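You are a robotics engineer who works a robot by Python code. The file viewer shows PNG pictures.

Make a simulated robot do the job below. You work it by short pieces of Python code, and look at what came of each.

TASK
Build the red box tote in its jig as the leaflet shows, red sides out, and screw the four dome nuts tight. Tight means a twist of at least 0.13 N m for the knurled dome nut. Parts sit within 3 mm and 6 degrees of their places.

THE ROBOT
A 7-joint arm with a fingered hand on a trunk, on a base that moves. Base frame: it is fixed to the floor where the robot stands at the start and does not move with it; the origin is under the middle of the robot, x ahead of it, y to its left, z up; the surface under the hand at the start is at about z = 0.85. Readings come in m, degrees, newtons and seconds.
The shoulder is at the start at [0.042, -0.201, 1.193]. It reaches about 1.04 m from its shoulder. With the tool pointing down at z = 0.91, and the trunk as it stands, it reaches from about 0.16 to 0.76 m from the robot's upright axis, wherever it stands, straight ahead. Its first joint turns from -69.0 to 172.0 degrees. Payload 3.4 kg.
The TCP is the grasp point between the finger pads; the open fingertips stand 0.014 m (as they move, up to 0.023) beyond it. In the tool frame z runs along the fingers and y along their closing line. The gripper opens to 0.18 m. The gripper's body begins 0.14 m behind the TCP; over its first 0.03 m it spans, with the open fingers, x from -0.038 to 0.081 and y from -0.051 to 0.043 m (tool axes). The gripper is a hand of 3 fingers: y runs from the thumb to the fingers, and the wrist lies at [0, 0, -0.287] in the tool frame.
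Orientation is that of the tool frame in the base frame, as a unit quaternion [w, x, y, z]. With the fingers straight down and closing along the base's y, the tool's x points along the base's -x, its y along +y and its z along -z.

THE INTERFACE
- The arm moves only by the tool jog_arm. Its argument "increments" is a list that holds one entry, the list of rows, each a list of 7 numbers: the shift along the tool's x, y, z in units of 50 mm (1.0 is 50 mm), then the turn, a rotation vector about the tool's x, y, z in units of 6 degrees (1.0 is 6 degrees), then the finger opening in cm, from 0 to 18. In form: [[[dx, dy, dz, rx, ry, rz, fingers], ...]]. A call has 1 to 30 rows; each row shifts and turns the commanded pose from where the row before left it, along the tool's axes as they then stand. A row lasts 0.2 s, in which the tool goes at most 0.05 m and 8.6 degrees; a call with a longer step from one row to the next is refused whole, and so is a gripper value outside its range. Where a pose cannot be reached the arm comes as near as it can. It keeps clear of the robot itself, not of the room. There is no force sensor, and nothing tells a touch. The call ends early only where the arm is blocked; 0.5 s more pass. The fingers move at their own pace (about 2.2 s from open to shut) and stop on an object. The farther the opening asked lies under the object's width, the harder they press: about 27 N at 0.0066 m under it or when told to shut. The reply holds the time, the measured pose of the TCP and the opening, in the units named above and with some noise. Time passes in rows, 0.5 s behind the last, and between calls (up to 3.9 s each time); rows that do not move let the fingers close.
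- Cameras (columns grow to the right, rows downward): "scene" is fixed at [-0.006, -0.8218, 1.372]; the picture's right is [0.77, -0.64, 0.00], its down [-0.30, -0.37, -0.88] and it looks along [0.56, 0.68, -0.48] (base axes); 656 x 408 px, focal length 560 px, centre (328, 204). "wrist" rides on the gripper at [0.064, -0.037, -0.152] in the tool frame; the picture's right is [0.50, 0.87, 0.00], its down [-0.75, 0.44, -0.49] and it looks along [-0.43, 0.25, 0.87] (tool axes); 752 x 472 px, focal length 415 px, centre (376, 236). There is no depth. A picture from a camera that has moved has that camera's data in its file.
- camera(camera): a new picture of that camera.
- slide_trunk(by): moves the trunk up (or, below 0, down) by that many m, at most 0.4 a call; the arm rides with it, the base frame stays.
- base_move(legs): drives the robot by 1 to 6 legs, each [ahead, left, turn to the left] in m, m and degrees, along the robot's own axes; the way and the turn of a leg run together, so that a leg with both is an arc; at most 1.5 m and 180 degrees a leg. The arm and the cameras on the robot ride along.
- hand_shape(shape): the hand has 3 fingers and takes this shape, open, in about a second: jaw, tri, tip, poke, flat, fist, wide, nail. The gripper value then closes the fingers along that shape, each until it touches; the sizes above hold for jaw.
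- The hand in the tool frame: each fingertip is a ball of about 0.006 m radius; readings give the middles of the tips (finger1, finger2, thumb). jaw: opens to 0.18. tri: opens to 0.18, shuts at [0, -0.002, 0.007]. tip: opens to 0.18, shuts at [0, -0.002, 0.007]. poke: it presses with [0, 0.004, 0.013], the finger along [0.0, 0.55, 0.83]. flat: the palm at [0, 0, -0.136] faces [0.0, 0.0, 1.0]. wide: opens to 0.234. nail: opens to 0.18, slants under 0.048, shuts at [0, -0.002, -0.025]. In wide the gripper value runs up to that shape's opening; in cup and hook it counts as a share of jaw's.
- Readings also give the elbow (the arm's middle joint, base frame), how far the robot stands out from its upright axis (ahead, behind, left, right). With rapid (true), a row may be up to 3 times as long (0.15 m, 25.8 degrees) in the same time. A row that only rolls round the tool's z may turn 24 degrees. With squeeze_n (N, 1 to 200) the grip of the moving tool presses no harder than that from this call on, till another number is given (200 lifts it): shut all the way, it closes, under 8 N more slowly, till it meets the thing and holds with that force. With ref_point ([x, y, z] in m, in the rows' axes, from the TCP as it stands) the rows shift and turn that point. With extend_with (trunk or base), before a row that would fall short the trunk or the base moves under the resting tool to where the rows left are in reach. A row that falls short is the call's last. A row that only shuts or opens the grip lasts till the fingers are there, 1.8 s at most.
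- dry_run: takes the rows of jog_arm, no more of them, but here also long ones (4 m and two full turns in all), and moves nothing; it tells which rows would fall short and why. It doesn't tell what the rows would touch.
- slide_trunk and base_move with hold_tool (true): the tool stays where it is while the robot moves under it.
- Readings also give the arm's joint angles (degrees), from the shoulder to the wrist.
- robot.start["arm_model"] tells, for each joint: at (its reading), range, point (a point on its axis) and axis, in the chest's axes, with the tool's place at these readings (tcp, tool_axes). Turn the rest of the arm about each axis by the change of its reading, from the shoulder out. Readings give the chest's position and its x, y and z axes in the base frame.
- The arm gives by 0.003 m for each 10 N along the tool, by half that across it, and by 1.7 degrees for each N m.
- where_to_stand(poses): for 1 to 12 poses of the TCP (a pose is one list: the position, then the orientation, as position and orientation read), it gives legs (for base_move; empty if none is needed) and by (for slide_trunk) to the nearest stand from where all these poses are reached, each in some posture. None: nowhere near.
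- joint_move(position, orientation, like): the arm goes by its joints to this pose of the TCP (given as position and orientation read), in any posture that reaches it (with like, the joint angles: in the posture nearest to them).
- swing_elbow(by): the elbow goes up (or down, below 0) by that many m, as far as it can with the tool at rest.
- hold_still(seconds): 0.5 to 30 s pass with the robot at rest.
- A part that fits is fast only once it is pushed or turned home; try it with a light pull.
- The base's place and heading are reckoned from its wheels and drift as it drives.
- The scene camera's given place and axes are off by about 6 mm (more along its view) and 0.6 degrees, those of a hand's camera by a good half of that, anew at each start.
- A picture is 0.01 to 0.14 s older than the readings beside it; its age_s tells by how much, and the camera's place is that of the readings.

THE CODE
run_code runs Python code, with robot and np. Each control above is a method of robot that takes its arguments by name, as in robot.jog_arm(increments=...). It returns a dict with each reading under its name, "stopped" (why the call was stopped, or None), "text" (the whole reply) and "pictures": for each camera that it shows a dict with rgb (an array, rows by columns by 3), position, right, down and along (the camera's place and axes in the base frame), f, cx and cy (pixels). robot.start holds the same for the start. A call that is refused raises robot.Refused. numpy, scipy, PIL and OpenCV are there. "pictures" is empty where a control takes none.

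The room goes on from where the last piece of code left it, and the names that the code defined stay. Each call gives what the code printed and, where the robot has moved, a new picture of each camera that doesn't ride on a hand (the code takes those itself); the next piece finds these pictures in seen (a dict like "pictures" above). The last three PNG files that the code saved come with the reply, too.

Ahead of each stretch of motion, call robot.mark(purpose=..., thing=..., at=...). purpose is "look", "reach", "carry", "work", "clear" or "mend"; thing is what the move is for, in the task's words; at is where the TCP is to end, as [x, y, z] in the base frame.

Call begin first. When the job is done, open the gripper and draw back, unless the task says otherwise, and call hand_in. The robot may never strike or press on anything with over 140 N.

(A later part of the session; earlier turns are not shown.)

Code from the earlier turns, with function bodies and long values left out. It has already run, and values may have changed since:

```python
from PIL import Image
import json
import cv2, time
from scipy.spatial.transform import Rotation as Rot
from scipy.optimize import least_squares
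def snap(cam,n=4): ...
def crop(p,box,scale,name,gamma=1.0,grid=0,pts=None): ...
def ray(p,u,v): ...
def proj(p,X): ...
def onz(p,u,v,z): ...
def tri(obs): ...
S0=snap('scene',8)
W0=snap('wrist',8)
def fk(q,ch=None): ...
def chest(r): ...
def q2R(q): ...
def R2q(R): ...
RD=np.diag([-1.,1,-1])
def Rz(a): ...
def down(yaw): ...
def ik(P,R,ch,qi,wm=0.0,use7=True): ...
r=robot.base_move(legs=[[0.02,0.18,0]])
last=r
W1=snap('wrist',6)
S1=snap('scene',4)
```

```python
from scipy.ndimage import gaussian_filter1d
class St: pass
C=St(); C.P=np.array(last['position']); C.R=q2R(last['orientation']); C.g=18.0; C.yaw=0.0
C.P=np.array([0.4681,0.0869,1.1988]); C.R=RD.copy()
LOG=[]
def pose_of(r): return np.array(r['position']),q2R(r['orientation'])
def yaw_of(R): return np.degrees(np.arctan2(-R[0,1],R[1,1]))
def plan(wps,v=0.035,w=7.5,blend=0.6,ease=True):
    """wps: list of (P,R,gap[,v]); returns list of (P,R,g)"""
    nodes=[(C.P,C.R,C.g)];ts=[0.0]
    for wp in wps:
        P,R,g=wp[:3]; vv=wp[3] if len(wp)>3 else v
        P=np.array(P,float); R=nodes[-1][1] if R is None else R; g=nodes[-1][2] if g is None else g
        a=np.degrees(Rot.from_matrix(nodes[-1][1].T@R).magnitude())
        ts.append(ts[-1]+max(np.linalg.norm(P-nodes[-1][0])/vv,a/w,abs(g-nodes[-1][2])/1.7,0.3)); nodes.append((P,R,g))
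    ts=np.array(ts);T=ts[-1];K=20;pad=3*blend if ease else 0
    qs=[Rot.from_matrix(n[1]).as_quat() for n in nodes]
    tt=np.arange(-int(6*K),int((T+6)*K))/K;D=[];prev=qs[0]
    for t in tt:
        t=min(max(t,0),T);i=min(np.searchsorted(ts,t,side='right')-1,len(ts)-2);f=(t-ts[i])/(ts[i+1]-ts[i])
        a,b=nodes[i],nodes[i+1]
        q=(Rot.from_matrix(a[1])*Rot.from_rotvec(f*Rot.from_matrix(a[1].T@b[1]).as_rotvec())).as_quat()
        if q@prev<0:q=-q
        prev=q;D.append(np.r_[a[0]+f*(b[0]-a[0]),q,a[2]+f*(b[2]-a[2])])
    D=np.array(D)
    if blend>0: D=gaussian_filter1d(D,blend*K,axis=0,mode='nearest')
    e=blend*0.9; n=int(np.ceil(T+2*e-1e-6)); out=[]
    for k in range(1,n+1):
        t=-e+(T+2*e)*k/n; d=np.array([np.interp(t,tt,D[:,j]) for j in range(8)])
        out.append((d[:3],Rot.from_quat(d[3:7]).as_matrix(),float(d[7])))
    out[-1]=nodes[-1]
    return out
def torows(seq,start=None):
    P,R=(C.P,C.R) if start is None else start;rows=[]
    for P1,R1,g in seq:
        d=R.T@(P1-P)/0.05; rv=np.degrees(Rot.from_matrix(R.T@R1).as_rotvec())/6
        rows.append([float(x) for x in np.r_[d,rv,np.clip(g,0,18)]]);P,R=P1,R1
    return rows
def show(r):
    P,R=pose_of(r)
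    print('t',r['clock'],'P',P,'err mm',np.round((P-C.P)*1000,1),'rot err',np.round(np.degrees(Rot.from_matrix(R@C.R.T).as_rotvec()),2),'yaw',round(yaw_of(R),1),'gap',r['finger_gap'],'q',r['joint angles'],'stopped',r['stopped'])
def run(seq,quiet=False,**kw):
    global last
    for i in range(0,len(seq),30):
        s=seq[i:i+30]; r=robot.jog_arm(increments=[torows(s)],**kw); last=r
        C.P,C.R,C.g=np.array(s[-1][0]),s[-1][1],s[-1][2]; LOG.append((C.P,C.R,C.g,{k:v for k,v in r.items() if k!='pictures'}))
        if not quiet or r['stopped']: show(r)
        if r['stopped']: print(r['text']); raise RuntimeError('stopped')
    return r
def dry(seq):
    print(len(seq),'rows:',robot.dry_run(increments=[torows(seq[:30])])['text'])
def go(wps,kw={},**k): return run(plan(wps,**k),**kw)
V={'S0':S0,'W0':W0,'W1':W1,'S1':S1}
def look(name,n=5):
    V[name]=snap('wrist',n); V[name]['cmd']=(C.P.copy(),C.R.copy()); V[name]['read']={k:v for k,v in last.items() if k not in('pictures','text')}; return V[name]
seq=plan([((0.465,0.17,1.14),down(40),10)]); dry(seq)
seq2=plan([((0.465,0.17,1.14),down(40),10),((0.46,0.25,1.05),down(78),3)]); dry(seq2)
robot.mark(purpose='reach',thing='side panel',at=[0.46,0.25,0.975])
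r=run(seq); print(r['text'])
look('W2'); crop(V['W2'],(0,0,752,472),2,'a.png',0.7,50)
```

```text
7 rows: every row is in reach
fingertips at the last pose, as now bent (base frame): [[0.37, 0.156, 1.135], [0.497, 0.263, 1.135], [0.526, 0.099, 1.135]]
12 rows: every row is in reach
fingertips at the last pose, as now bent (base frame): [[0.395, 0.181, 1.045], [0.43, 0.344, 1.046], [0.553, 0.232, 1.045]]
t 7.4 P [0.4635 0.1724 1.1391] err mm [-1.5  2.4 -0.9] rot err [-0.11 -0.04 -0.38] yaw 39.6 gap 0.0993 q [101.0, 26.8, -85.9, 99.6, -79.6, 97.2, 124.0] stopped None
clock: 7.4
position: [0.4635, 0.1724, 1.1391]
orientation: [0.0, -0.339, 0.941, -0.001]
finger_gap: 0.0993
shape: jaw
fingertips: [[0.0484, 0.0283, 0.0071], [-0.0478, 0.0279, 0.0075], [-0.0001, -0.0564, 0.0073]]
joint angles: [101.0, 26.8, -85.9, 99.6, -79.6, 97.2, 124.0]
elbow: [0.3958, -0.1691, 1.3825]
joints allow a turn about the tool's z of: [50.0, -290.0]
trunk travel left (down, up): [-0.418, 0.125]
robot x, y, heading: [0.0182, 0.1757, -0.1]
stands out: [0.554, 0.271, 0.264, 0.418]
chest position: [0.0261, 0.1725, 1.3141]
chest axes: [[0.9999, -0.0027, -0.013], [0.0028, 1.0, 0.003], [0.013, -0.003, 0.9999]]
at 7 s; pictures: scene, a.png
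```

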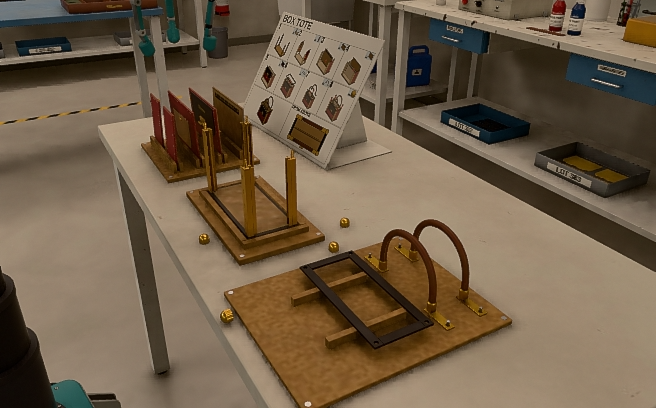

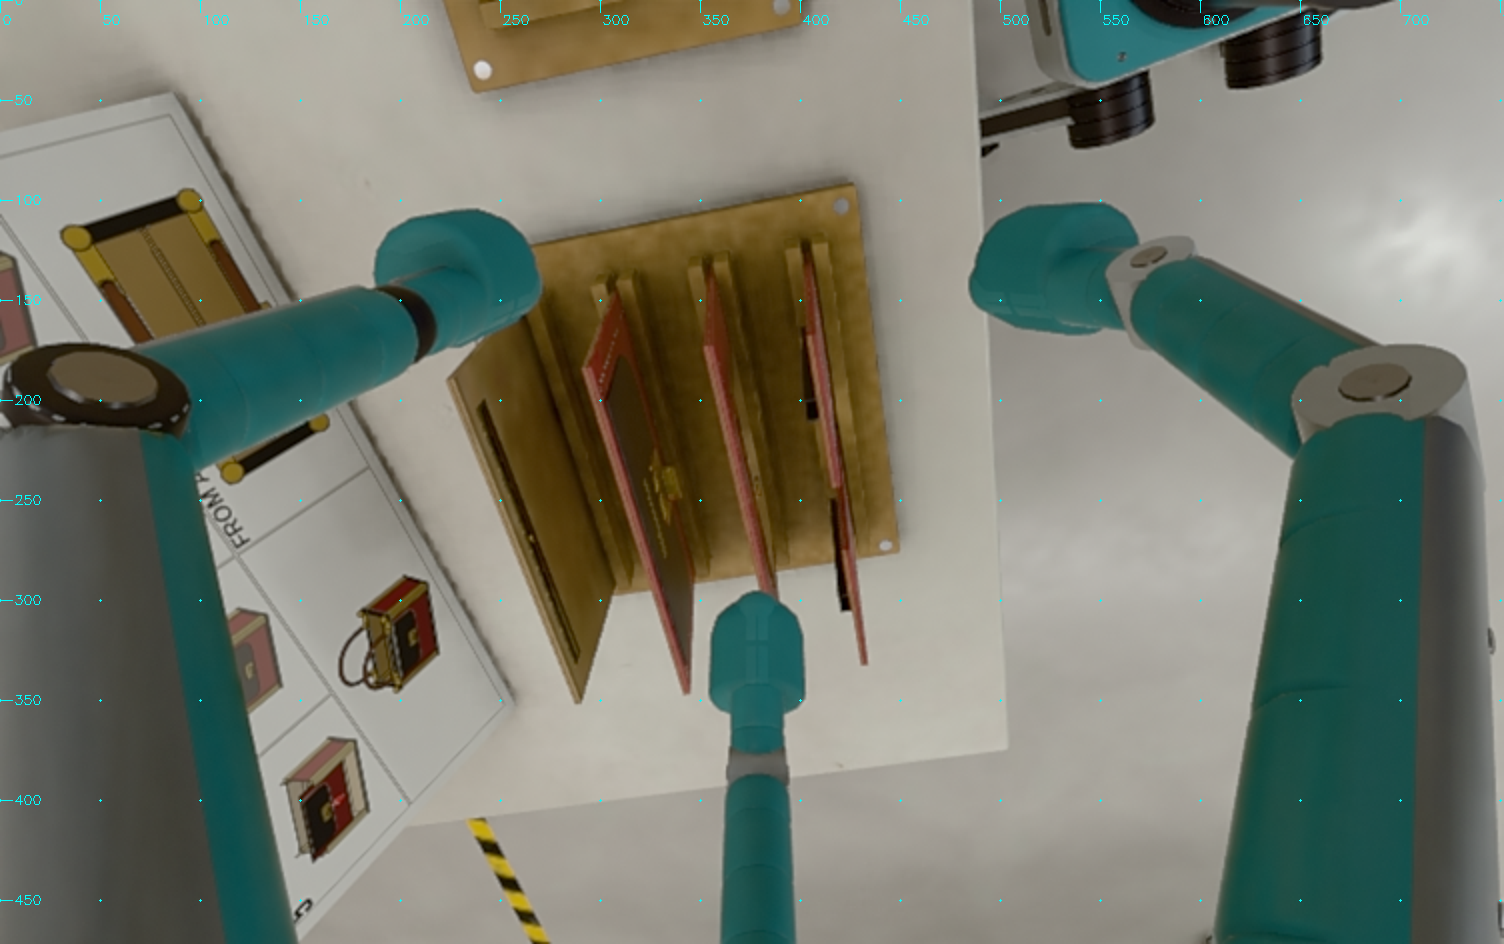

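```python
MP=np.array([0.064,-0.037,-0.152]); th=np.radians(29.55)
mr=np.array([0.5,np.sqrt(3)/2,0]); hz=np.array([-np.sqrt(3)/2,0.5,0])
MR=np.array([mr,hz*np.cos(th)-np.array([0,0,1])*np.sin(th),hz*np.sin(th)+np.array([0,0,1])*np.cos(th)]).T
def camR(p):
    U,_,Vt=np.linalg.svd(np.array([p['right'],p['down'],p['along']]).T); return U@Vt
def tool_of(p):
    R=camR(p)@MR.T; return np.array(p['position'])-R@MP,R
for i in range(10):
    p=robot.camera(camera='wrist')['pictures']['wrist']; P,R=tool_of(p)
    print(np.round((P-C.P)*1000,2),np.round(np.degrees(Rot.from_matrix(R@C.R.T).as_rotvec()),2))
for k in ['W0','W1','W2']:
    P,R=tool_of(V[k]); print(k,P,np.round(np.degrees(Rot.from_matrix(R@RD.T).as_rotvec()),2))
def dot(p,u,v,rad=5):
    b=p['rgb'][:,:,2]
    for it in range(3):
        x0,y0=int(u)-rad,int(v)-rad; xs=np.arange(max(x0,0),x0+2*rad+1);ys=np.arange(max(y0,0),y0+2*rad+1)
        sub=b[np.ix_(ys,xs)]; X,Y=np.meshgrid(xs+.5,ys+.5); m=np.hypot(X-u,Y-v)<=rad
        lo=np.percentile(sub[m],15);hi=np.percentile(sub[m],96); wgt=np.clip((sub-lo)/(hi-lo)*1.6-0.3,0,1)*m
        u,v=(wgt*X).sum()/wgt.sum(),(wgt*Y).sum()/wgt.sum()
    return (round(u,2),round(v,2))
crop(V['W2'],(210,80,460,360),5,'a.png',0.6,20)
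```

```text
[-1.85  1.87  0.11] [-0.09 -0.04 -0.41]
[-1.85  1.87  0.11] [-0.09 -0.04 -0.41]
[-1.85  1.87  0.11] [-0.09 -0.04 -0.41]
[-1.85  1.87  0.11] [-0.09 -0.04 -0.41]
[-1.85  1.87  0.11] [-0.09 -0.04 -0.41]
[-1.85  1.87  0.11] [-0.09 -0.04 -0.41]
[-1.85  1.87  0.11] [-0.09 -0.04 -0.41]
[-1.85  1.87  0.11] [-0.09 -0.04 -0.41]
[-1.85  1.87  0.11] [-0.09 -0.04 -0.41]
[-1.85  1.87  0.11] [-0.09 -0.04 -0.41]
W0 [ 0.4494 -0.0876  1.199 ] [ 0.06  0.03 -0.08]
W1 [0.4692 0.0881 1.1997] [ 0.11  0.21 -0.13]
W2 [0.4632 0.1719 1.1401] [-0.1  -0.01 39.59]
at 7 s; pictures: a.png
```

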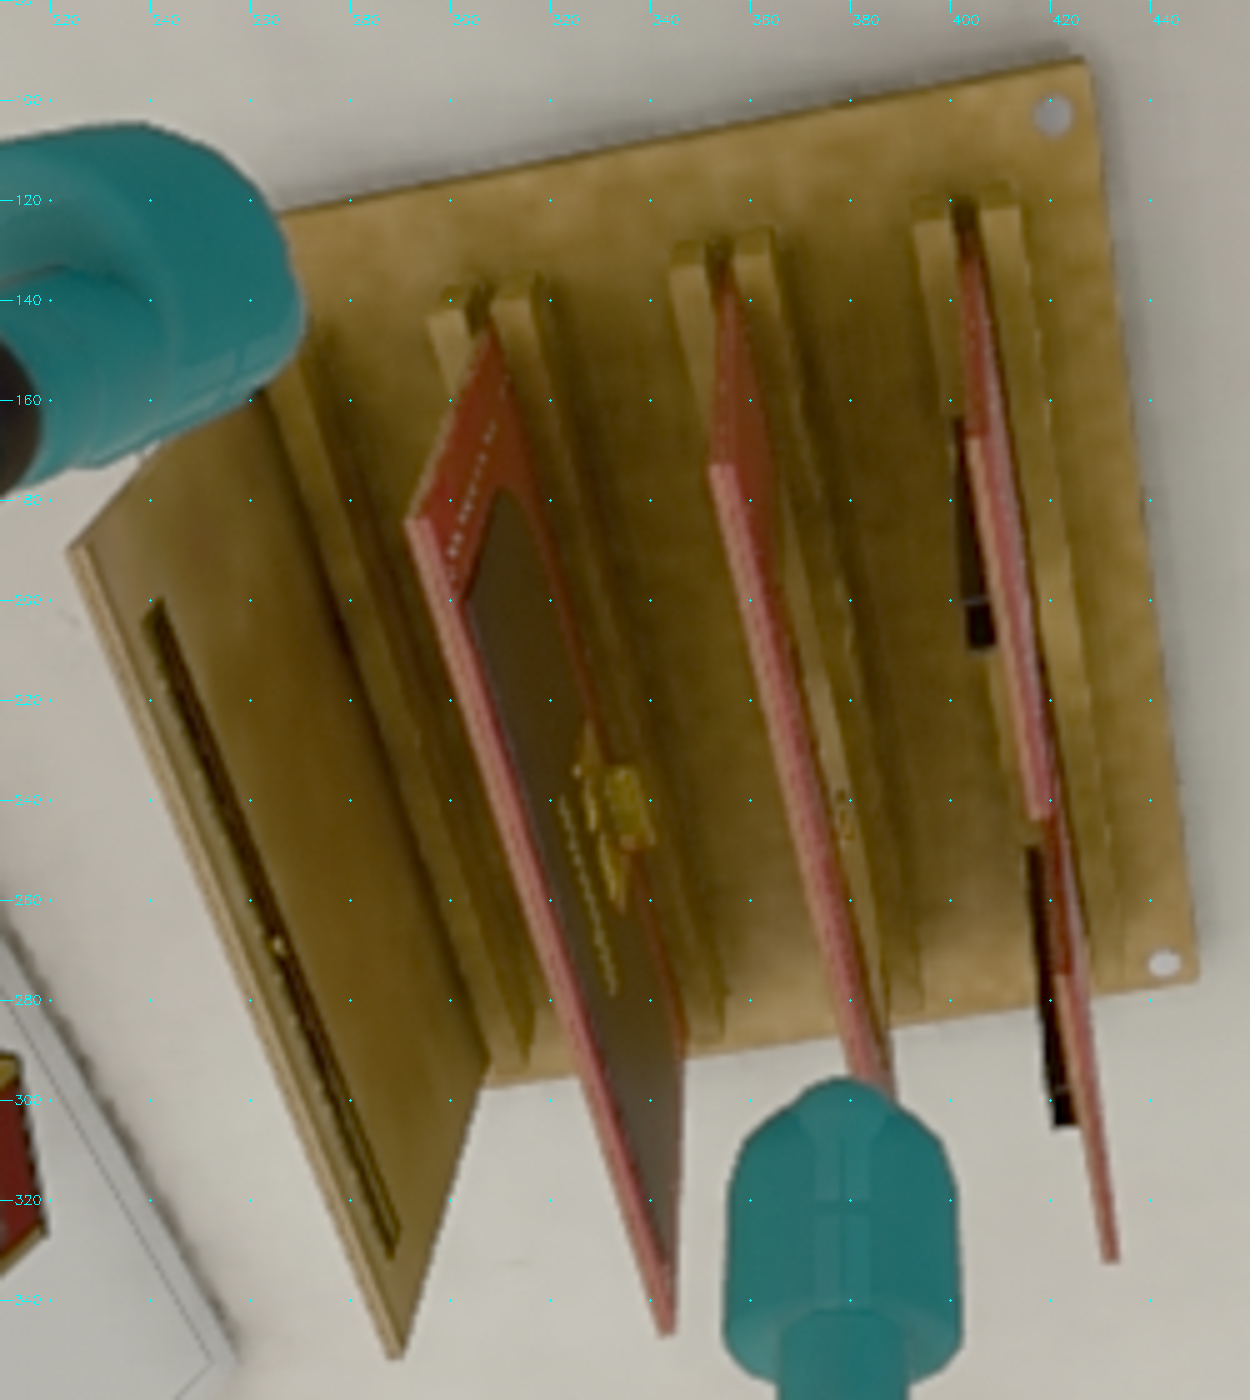

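```python
a=robot.camera(camera='wrist')['pictures']['wrist']['rgb'].astype(float);b=robot.camera(camera='wrist')['pictures']['wrist']['rgb'].astype(float);print('noise',(a-b).std())
OBS={}
def add(view,d,sig=0.5,isdot=False,rad=5):
    for k,uv in d.items():
        if isdot: uv=dot(V[view],*uv,rad=rad)
        OBS[(view,k)]=(np.array(uv,float),sig)
add('W0',dict(jig_pn=(280.5,98.2),jig_np=(526.7,147.2),rack_nn=(583.2,183.3),rack_pn=(473.7,278.7),board_pp=(171.5,134)),0.15,True,5)
add('W1',dict(jig_np=(409.5,52.2),jig_pp=(331.6,150),rack_nn=(478.3,97),rack_pn=(372.4,213),rack_np=(590.3,204),board_pp=(11.8,36.8)),0.15,True,5)
add('W2',dict(jig_pp=(241.5,35),rack_nn=(420.5,103),rack_np=(443,272.5)),0.15,True,5)
add('S0',dict(jig_np=(191.3,191.7),jig_nn=(242,255.8),jig_pn=(318.3,233.7),rack_nn=(170.7,176.6),rack_pn=(255.2,159),board_np=(230.5,292.5),board_nn=(307.8,404),board_pn=(503.7,317.8)),0.25,True,3)
add('W0',dict(st_nn=(362,50.8),st_pn=(300.3,133.5),st_np=(528,199),st_pp=(462.8,258.2)),0.4)
add('W1',dict(st_np=(364,74),st_pp=(303.5,153.3)),0.3)
add('S0',dict(st_nn=(245.4,159.5),st_pn=(292.2,150.3),st_np=(204.8,122.5),st_pp=(246.3,116.5)),0.6)
add('W1',dict(A0=(501,160.5),A1=(549.5,202.8),B0=(570,223),B1=(612.5,260),K0=(467.5,189),K1=(582,285.5),F0=(432,224.3),F1=(546,312.8),D0=(391,257),D1=(507,339.3)),0.5)
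add('W2',dict(A0=(405.3,167.3),A1=(418.3,243.8),B0=(422.8,274.8),B1=(432,332),K0=(354.3,172.8),F0=(293.5,183.3),F1=(343.2,346.5),D0=(225.8,188.8),D1=(289,351.3)),0.4)
add('W0',dict(A0=(625.3,257.5),K0=(591.5,280),F0=(555,307),D0=(511,331),D1=(604,398)),0.7)
add('S0',dict(B1=(150.7,93.3),B0=(159.3,101.5),A1=(163.3,106),A0=(173.3,115.5),K1=(168.3,90.8),K0=(193.3,113),F1=(189.3,88),F0=(215.5,109),D1=(212.7,87),D0=(243,108.5)),0.7)
add('W1',dict(railA=(521.5,184.5)),0.8);add('W2',dict(railA=(406,205)),0.8);add('W0',dict(railA=(637,274.5)),0.8)
def mkcam(p,P,R): 
    d=dict(p); d.update(position=P,right=R[:,0],down=R[:,1],along=R[:,2]); return d
def rv(x): return Rot.from_rotvec(x).as_matrix()
CAL={}; LM={}; MOUNT=np.zeros(6)
def wcam(p,m,e=np.zeros(6)):
    P,R=tool_of(p); P=P+e[:3]; R=rv(e[3:])@R
    return mkcam(p,P+R@(MP+m[:3]),R@MR@rv(m[3:]))
def BA(verbose=True):
    global MOUNT
    views=sorted({v for v,k in OBS}); names=sorted({k for v,k in OBS if sum(1 for vv,kk in OBS if kk==k)>=2 or k.split('_')[0] in('jig','rack','board')})
    def init(k):
        if k in LM: return LM[k]
        o=[(V[v],OBS[(v,kk)][0]) for v,kk in OBS if kk==k]
        return tri(o)[0] if len(o)>1 else onz(o[0][0],*o[0][1],0.86)
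    x0=np.r_[MOUNT,np.zeros(6*len(views)),np.ravel([init(k) for k in names])]
    def unpack(x):
        m=x[:6];cams={};E={}
        for i,v in enumerate(views):
            e=x[6+6*i:12+6*i];E[v]=e
            cams[v]=mkcam(V[v],V[v]['position']+e[:3],rv(e[3:])@camR(V[v])) if v[0]=='S' else wcam(V[v],m,e)
        L=dict(zip(names,x[6+6*len(views):].reshape(-1,3)));return m,cams,E,L
    def f(x):
        m,cams,E,L=unpack(x);res=[m[:3]/0.003,m[3:]/np.radians(0.35)]
        for v in views:
            e=E[v]
            if v[0]=='S': res+=[e[:3]/0.008,e[3:]/np.radians(0.7)]
            elif v=='W0': res+=[e[:3]/np.array([.004,.004,.0007]),e[3:]/np.radians([.12,.12,.5])]
            else: res+=[e[:3]/0.0005,e[3:]/np.radians(0.12)]
        for (v,k),(uv,s) in OBS.items():
            if k in L: res.append((proj(cams[v],L[k])-uv)/s)
        for g in('jig_','rack_','board_','st_'):
            zs=np.array([L[k][2] for k in L if k.startswith(g)]); res.append((zs-zs.mean())/0.0001)
        for g in('jig_','rack_','board_','st_'):
            if all(g+s in L for s in('nn','np','pn','pp')):
                a,b,c,d=[L[g+s] for s in('nn','np','pn','pp')]
                res.append((a+d-b-c)[:2]/0.0001); res.append([(np.linalg.norm(a-d)-np.linalg.norm(b-c))/0.0001])
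        for g in 'ABKFD':
            if g+'0' in L and g+'1' in L: res.append([(L[g+'0'][2]-L[g+'1'][2])/0.0003])
        return np.concatenate(res)
    s=least_squares(f,x0,x_scale=0.001,loss='soft_l1',f_scale=2.0)
    m,cams,E,L=unpack(s.x); MOUNT=m; CAL.update(cams); LM.update(L)
    sd=np.sqrt(np.diag(np.linalg.inv(s.jac.T@s.jac)))
    print('cost',round(s.cost,1),'mount mm',m[:3]*1000,'deg',np.degrees(m[3:]),'sd',sd[:3]*1000,np.degrees(sd[3:6]))
    if verbose:
        for v in views: print(v,np.round(E[v][:3]*1000,1),np.round(np.degrees(E[v][3:]),2))
        for i,k in enumerate(names): print(k,L[k],np.round(sd[6+6*len(views)+3*i:][:3]*1000,1),{v:list(np.round(proj(cams[v],L[k])-OBS[(v,k)][0],1)) for v in views if (v,k) in OBS and np.abs(proj(cams[v],L[k])-OBS[(v,k)][0]).max()>2*OBS[(v,k)][1]})
BA()
def seg(a,b):
    d=LM[b]-LM[a]; return 'len %.4f yaw %.2f mid %s'%(np.linalg.norm(d),np.degrees(np.arctan2(-d[0],d[1])),(LM[a]+LM[b])/2)
for a,b in [('A0','A1'),('B0','B1'),('K0','K1'),('F0','F1'),('D0','D1'),('st_nn','st_np'),('st_nn','st_pn'),('jig_nn','jig_np'),('jig_nn','jig_pn'),('rack_nn','rack_np'),('board_nn','board_np')]: print(a,b,seg(a,b))
```

```text
noise 2.5655654827177035
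cost 48.2 mount mm [ 2.5227 -2.2921 -0.5594] deg [ 0.0798 -0.0912  0.0435] sd [1.3718 1.4137 2.8506] [0.1507 0.1787 0.2455]
S0 [ 7.4  2.2 -4.2] [-0.26 -0.46 -0.25]
W0 [ 0.8 -2.8  0.5] [-0.02  0.08  0.01]
W1 [-0.1  0.1 -0.1] [-0.02 -0.09 -0.02]
W2 [ 0.1 -0.  -0.2] [0.03 0.03 0.01]
A0 [0.4554 0.2123 0.9848] [1.6 1.7 4. ] {}
A1 [0.4666 0.2813 0.9848] [1.8 2.1 4. ] {}
B0 [0.4731 0.3146 0.9836] [1.9 2.5 4.2] {}
B1 [0.4846 0.3835 0.9836] [2.2 3.1 4.2] {}
D0 [0.6004 0.1812 0.9762] [2.4 1.9 4.1] {}
D1 [0.6325 0.3637 0.9762] [3.  3.  4.1] {}
F0 [0.5429 0.194  0.9844] [2.  1.8 4. ] {}
F1 [0.5737 0.3699 0.9844] [2.6 2.9 4.1] {}
K0 [0.4944 0.2028 0.9841] [1.8 1.7 4. ] {}
K1 [0.5249 0.3787 0.9841] [2.4 2.9 4.1] {}
board_nn [ 0.2787 -0.4567  0.861 ] [3.  3.9 4.4] {}
board_np [ 0.3191 -0.2206  0.861 ] [2.  2.6 4.4] {}
board_pn [ 0.5836 -0.5089  0.861 ] [3.6 4.4 4.4] {}
board_pp [ 0.624  -0.2728  0.861 ] [2.9 3.1 4.4] {}
jig_nn [ 0.3809 -0.1525  0.8645] [1.8 2.1 4.3] {}
jig_np [0.4252 0.104  0.8645] [1.5 1.4 4.3] {'S0': [np.float64(0.5), np.float64(1.7)]}
jig_pn [ 0.52   -0.1766  0.8645] [2.2 2.4 4.3] {}
jig_pp [0.5643 0.0799 0.8645] [2.1 1.7 4.3] {}
rack_nn [0.4263 0.198  0.8616] [1.5 1.6 4.4] {'S0': [np.float64(-0.1), np.float64(-0.8)]}
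rack_np [0.4626 0.4065 0.8616] [2.2 2.9 4.4] {}
rack_pn [0.6148 0.1655 0.8616] [2.4 1.9 4.4] {'S0': [np.float64(-1.2), np.float64(1.3)]}
railA [0.4659 0.2465 0.9788] [1.8 2.4 4.6] {}
st_nn [ 0.4164 -0.1229  1.0124] [1.7 2.  3.7] {}
st_np [0.449  0.065  1.0124] [1.4 1.3 3.7] {}
st_pn [ 0.4967 -0.1368  1.0124] [2.  2.1 3.7] {}
st_pp [0.5294 0.0511 1.0124] [1.8 1.5 3.7] {}
A0 A1 len 0.0699 yaw -9.23 mid [0.461  0.2468 0.9848]
B0 B1 len 0.0698 yaw -9.47 mid [0.4788 0.349  0.9836]
K0 K1 len 0.1786 yaw -9.83 mid [0.5096 0.2907 0.9841]
F0 F1 len 0.1786 yaw -9.92 mid [0.5583 0.282  0.9844]
D0 D1 len 0.1852 yaw -9.97 mid [0.6164 0.2724 0.9762]
st_nn st_np len 0.1907 yaw -9.85 mid [ 0.4327 -0.0289  1.0124]
st_nn st_pn len 0.0816 yaw -99.85 mid [ 0.4566 -0.1299  1.0124]
jig_nn jig_np len 0.2603 yaw -9.79 mid [ 0.403  -0.0243  0.8645]
jig_nn jig_pn len 0.1412 yaw -99.79 mid [ 0.4505 -0.1646  0.8645]
rack_nn rack_np len 0.2116 yaw -9.86 mid [0.4444 0.3022 0.8616]
board_nn board_np len 0.2395 yaw -9.72 mid [ 0.2989 -0.3386  0.861 ]
at 7 s; pictures: none, as the robot has not moved
```

```python
V['S2']=snap('scene',8)
def scam(p): return mkcam(p,CAL['S0']['position'],camR(CAL['S0']))
def tips(r=None):
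    r=r or last; P,R=pose_of(r); return P+np.array(r['fingertips'])@R.T
pts=proj(CAL['S0'],tips()); print(pts, [(t-CAL['S0']['position'])@CAL['S0']['along'] for t in tips()])
crop(V['S2'],(120,0,240,70),12,'a.png',0.7,10,pts)
crop(V['W2'],(170,90,600,380),3.5,'b.png',0.7,20,proj(CAL['W2'],tips()))
```

```text
[[151.1131  49.4867]
 [174.0482  38.5363]
 [206.0117  45.9624]] [np.float64(1.0049568423646373), np.float64(1.088406161121349), np.float64(1.0335356542817515)]
at 7 s; pictures: a.png, b.png
```

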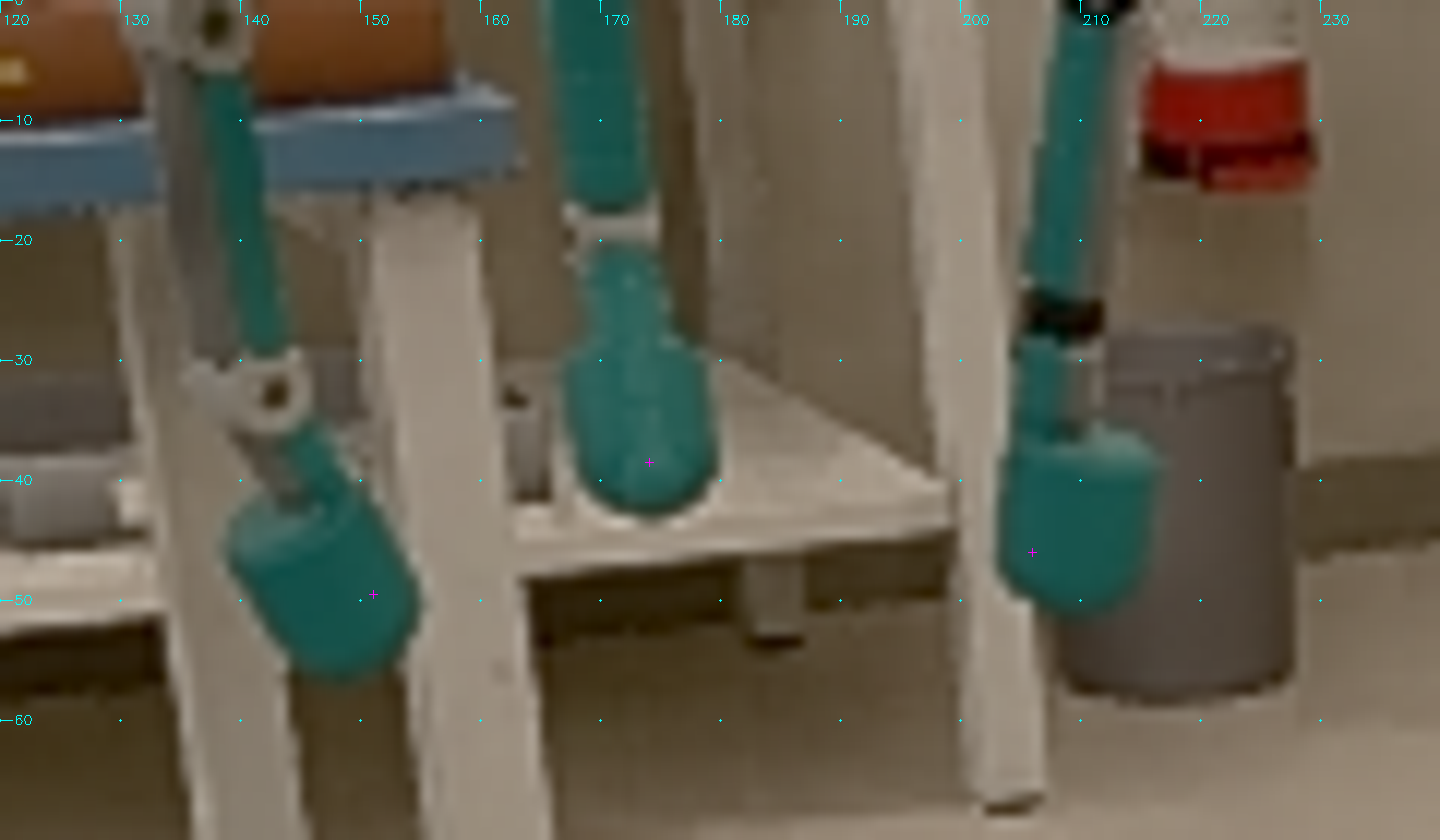

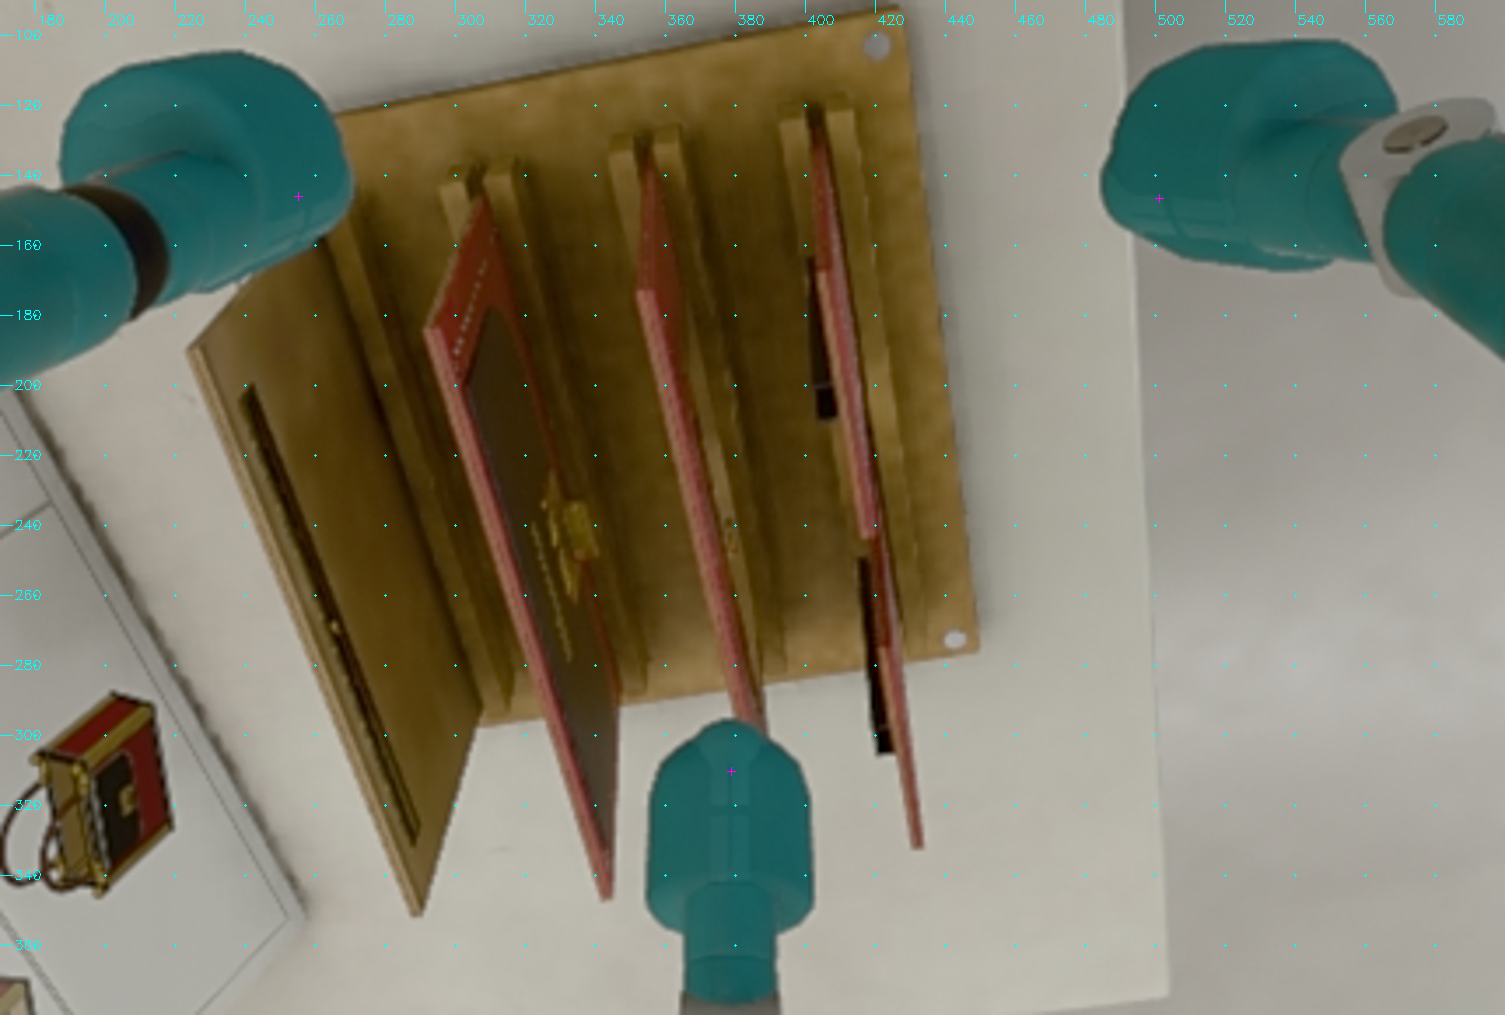

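```python
import re
rng=np.random.default_rng(0)
def cmd_pose(n=14):
    ft=np.array(last['fingertips']);data=[]
    for i in range(n):
        d=rng.uniform(-1,1,3)*np.array([.07,.07,.03]);a=rng.uniform(-15,15)
        t=robot.dry_run(increments=[[list(map(float,d/0.05))+[0,0,float(a/6),float(C.g)]]])['text']
        if 'every row' not in t: continue
        data.append((d,a,np.array(json.loads(re.search(r'(\[\[.*\]\])',t).group(1)))))
    def f(x):
        P=C.P+x[:3];R=rv(x[3:])@C.R
        return np.concatenate([(P+R@d+ft@(R@Rz(a)).T-T).ravel() for d,a,T in data])*1000
    s=least_squares(f,np.zeros(6));print('cmd offset',s.x[:3]*1000,np.degrees(s.x[3:]),'rms',s.fun.std(),len(data));return s.x
t0=time.time();x=cmd_pose(30);print(time.time()-t0)
```

```text
cmd offset [-0.7762  2.6398  2.2966] [ 0.0924 -0.0292 -0.1595] rms 0.36674267877810424 30
5.505757093429565
at 7 s; pictures: scene
```

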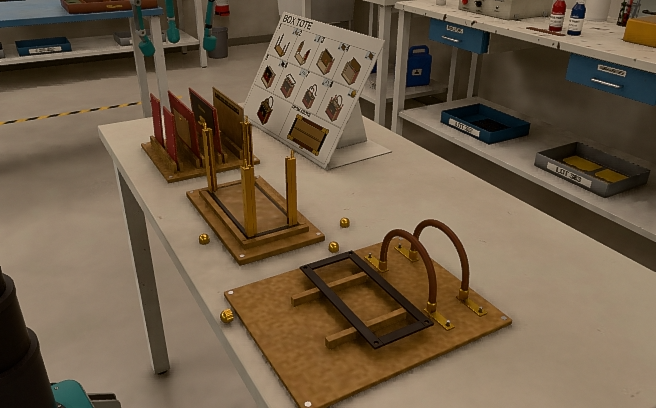

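```python
C.P=C.P+np.array([-0.0012,0.0024,-0.0002]); C.R=Rz(-0.25)@C.R
YJ=-9.82
def ex(a=None): return Rz(YJ if a is None else a)[:,0]
def ey(a=None): return Rz(YJ if a is None else a)[:,1]
EZ=np.array([0,0,1.])
mA=(LM['A0']+LM['A1'])/2
P=mA+ex()*0.005; P[2]=1.022
seq=plan([(P+[0,-0.005,0.025],down(125),3.0),(P,down(140.5),2.8)]); dry(seq)
r=run(seq); print(r['text'])
look('W3'); V['S3']=snap('scene',8)
crop(V['W3'],(0,0,752,472),2,'a.png',0.7,50,proj(wcam(V['W3'],MOUNT),np.r_[tips(),[LM[k] for k in('A0','A1','B0','B1','rack_nn','rack_np','railA')]]))
crop(V['S3'],(120,20,240,130),11,'b.png',0.7,10,proj(CAL['S0'],tips()))
```

```text
15 rows: every row is in reach
fingertips at the last pose, as now bent (base frame): [[0.485, 0.194, 1.017], [0.411, 0.255, 1.017], [0.502, 0.29, 1.017]]
t 10.9 P [0.4651 0.2465 1.0247] err mm [-0.9  0.6  2.7] rot err [ 0.26  0.39 -0.02] yaw 140.5 gap 0.028 q [89.7, 16.8, -88.9, 94.4, -90.6, 90.9, 26.9] stopped None
clock: 10.9
position: [0.4651, 0.2465, 1.0247]
orientation: [-0.001, 0.941, -0.338, -0.004]
finger_gap: 0.028
shape: jaw
fingertips: [[0.0167, 0.0105, 0.0072], [-0.0167, 0.0103, 0.0074], [-0.0003, -0.0205, 0.0075]]
joint angles: [89.7, 16.8, -88.9, 94.4, -90.6, 90.9, 26.9]
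elbow: [0.4199, -0.1046, 1.3066]
joints allow a turn about the tool's z of: [140.0, -190.0]
trunk travel left (down, up): [-0.418, 0.125]
robot x, y, heading: [0.0182, 0.1757, -0.1]
stands out: [0.557, 0.271, 0.264, 0.347]
chest position: [0.0261, 0.1738, 1.3131]
chest axes: [[0.9999, -0.0028, -0.0131], [0.0028, 1.0, 0.0024], [0.0131, -0.0024, 0.9999]]
at 11 s; pictures: scene, a.png, b.png
```

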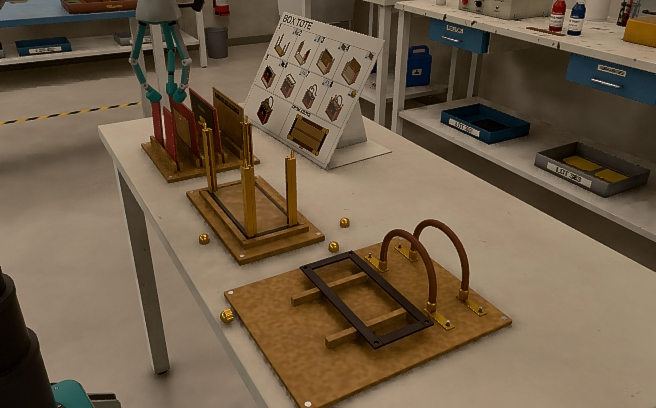

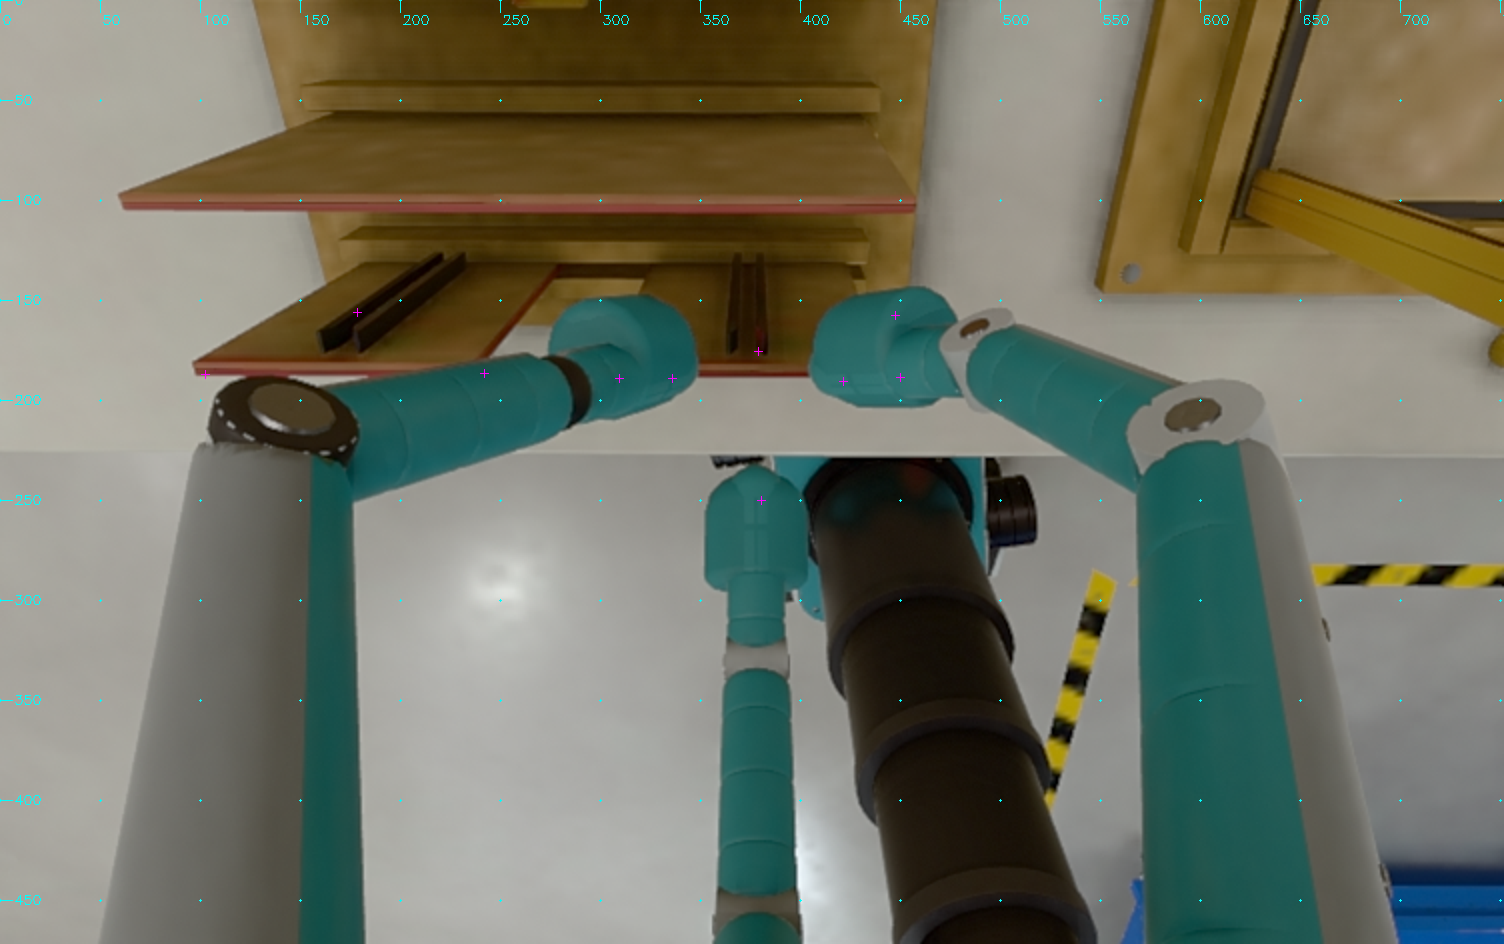

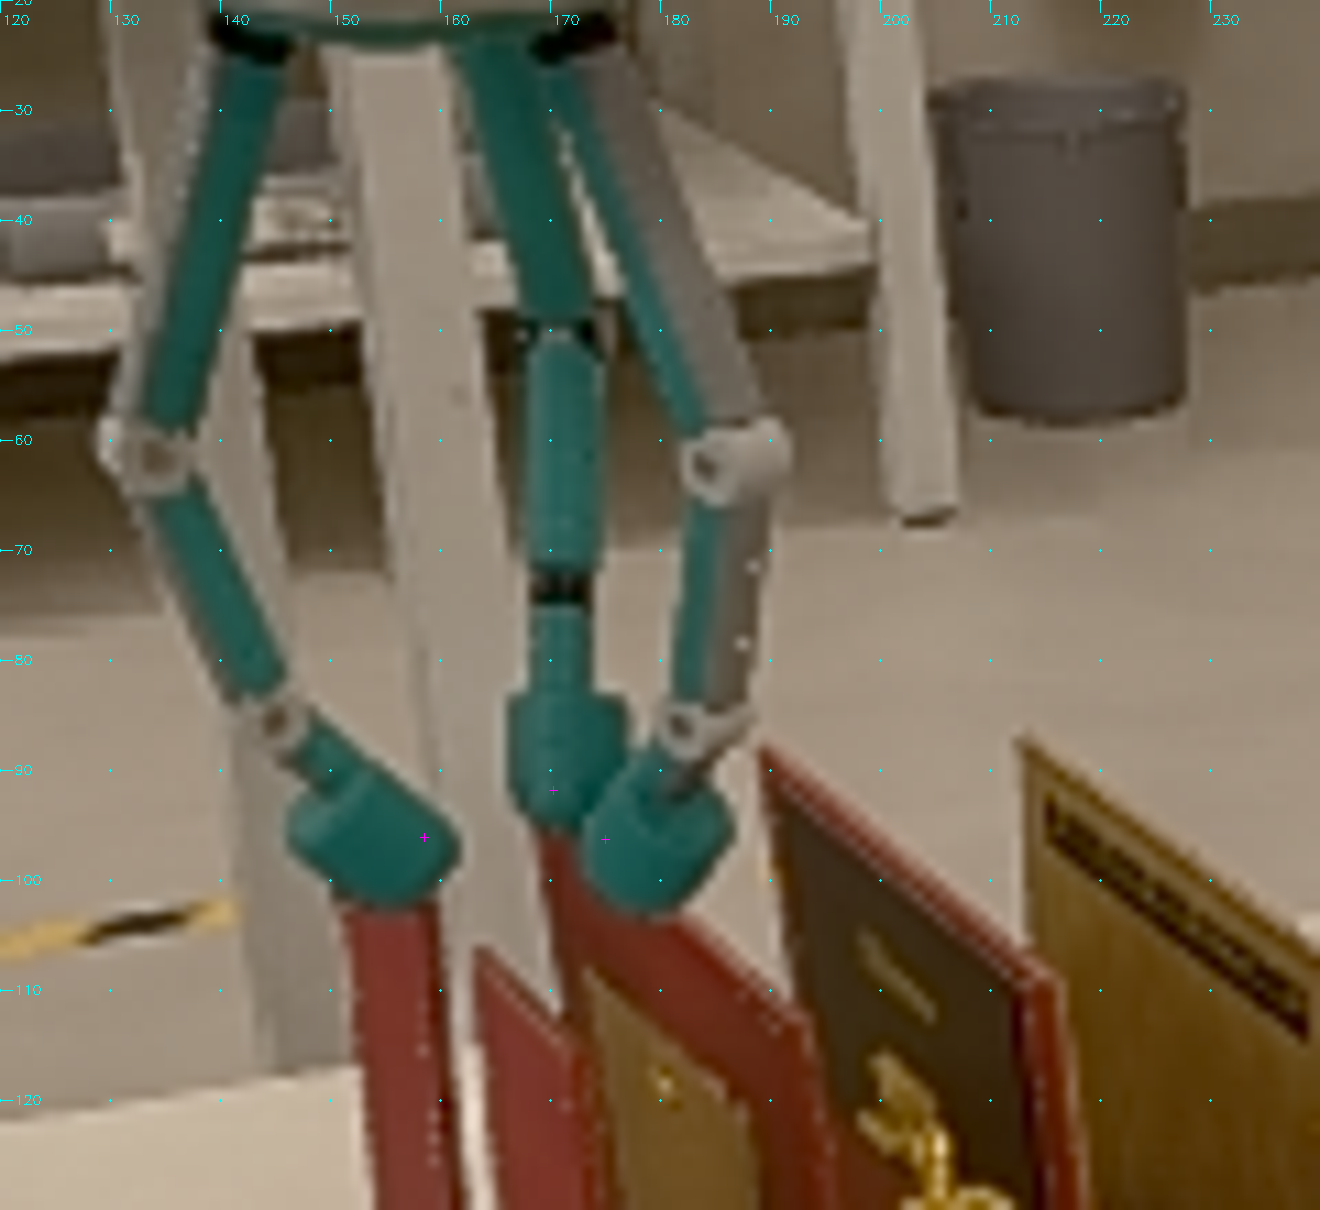

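```python
crop(V['W3'],(50,85,290,200),6,'a.png',0.6,10)
crop(V['W3'],(300,85,480,260),7,'b.png',0.6,10)
crop(V['W3'],(540,60,752,200),7,'c.png',0.6,10)
```

```text
at 11 s; pictures: a.png, b.png, c.png
```

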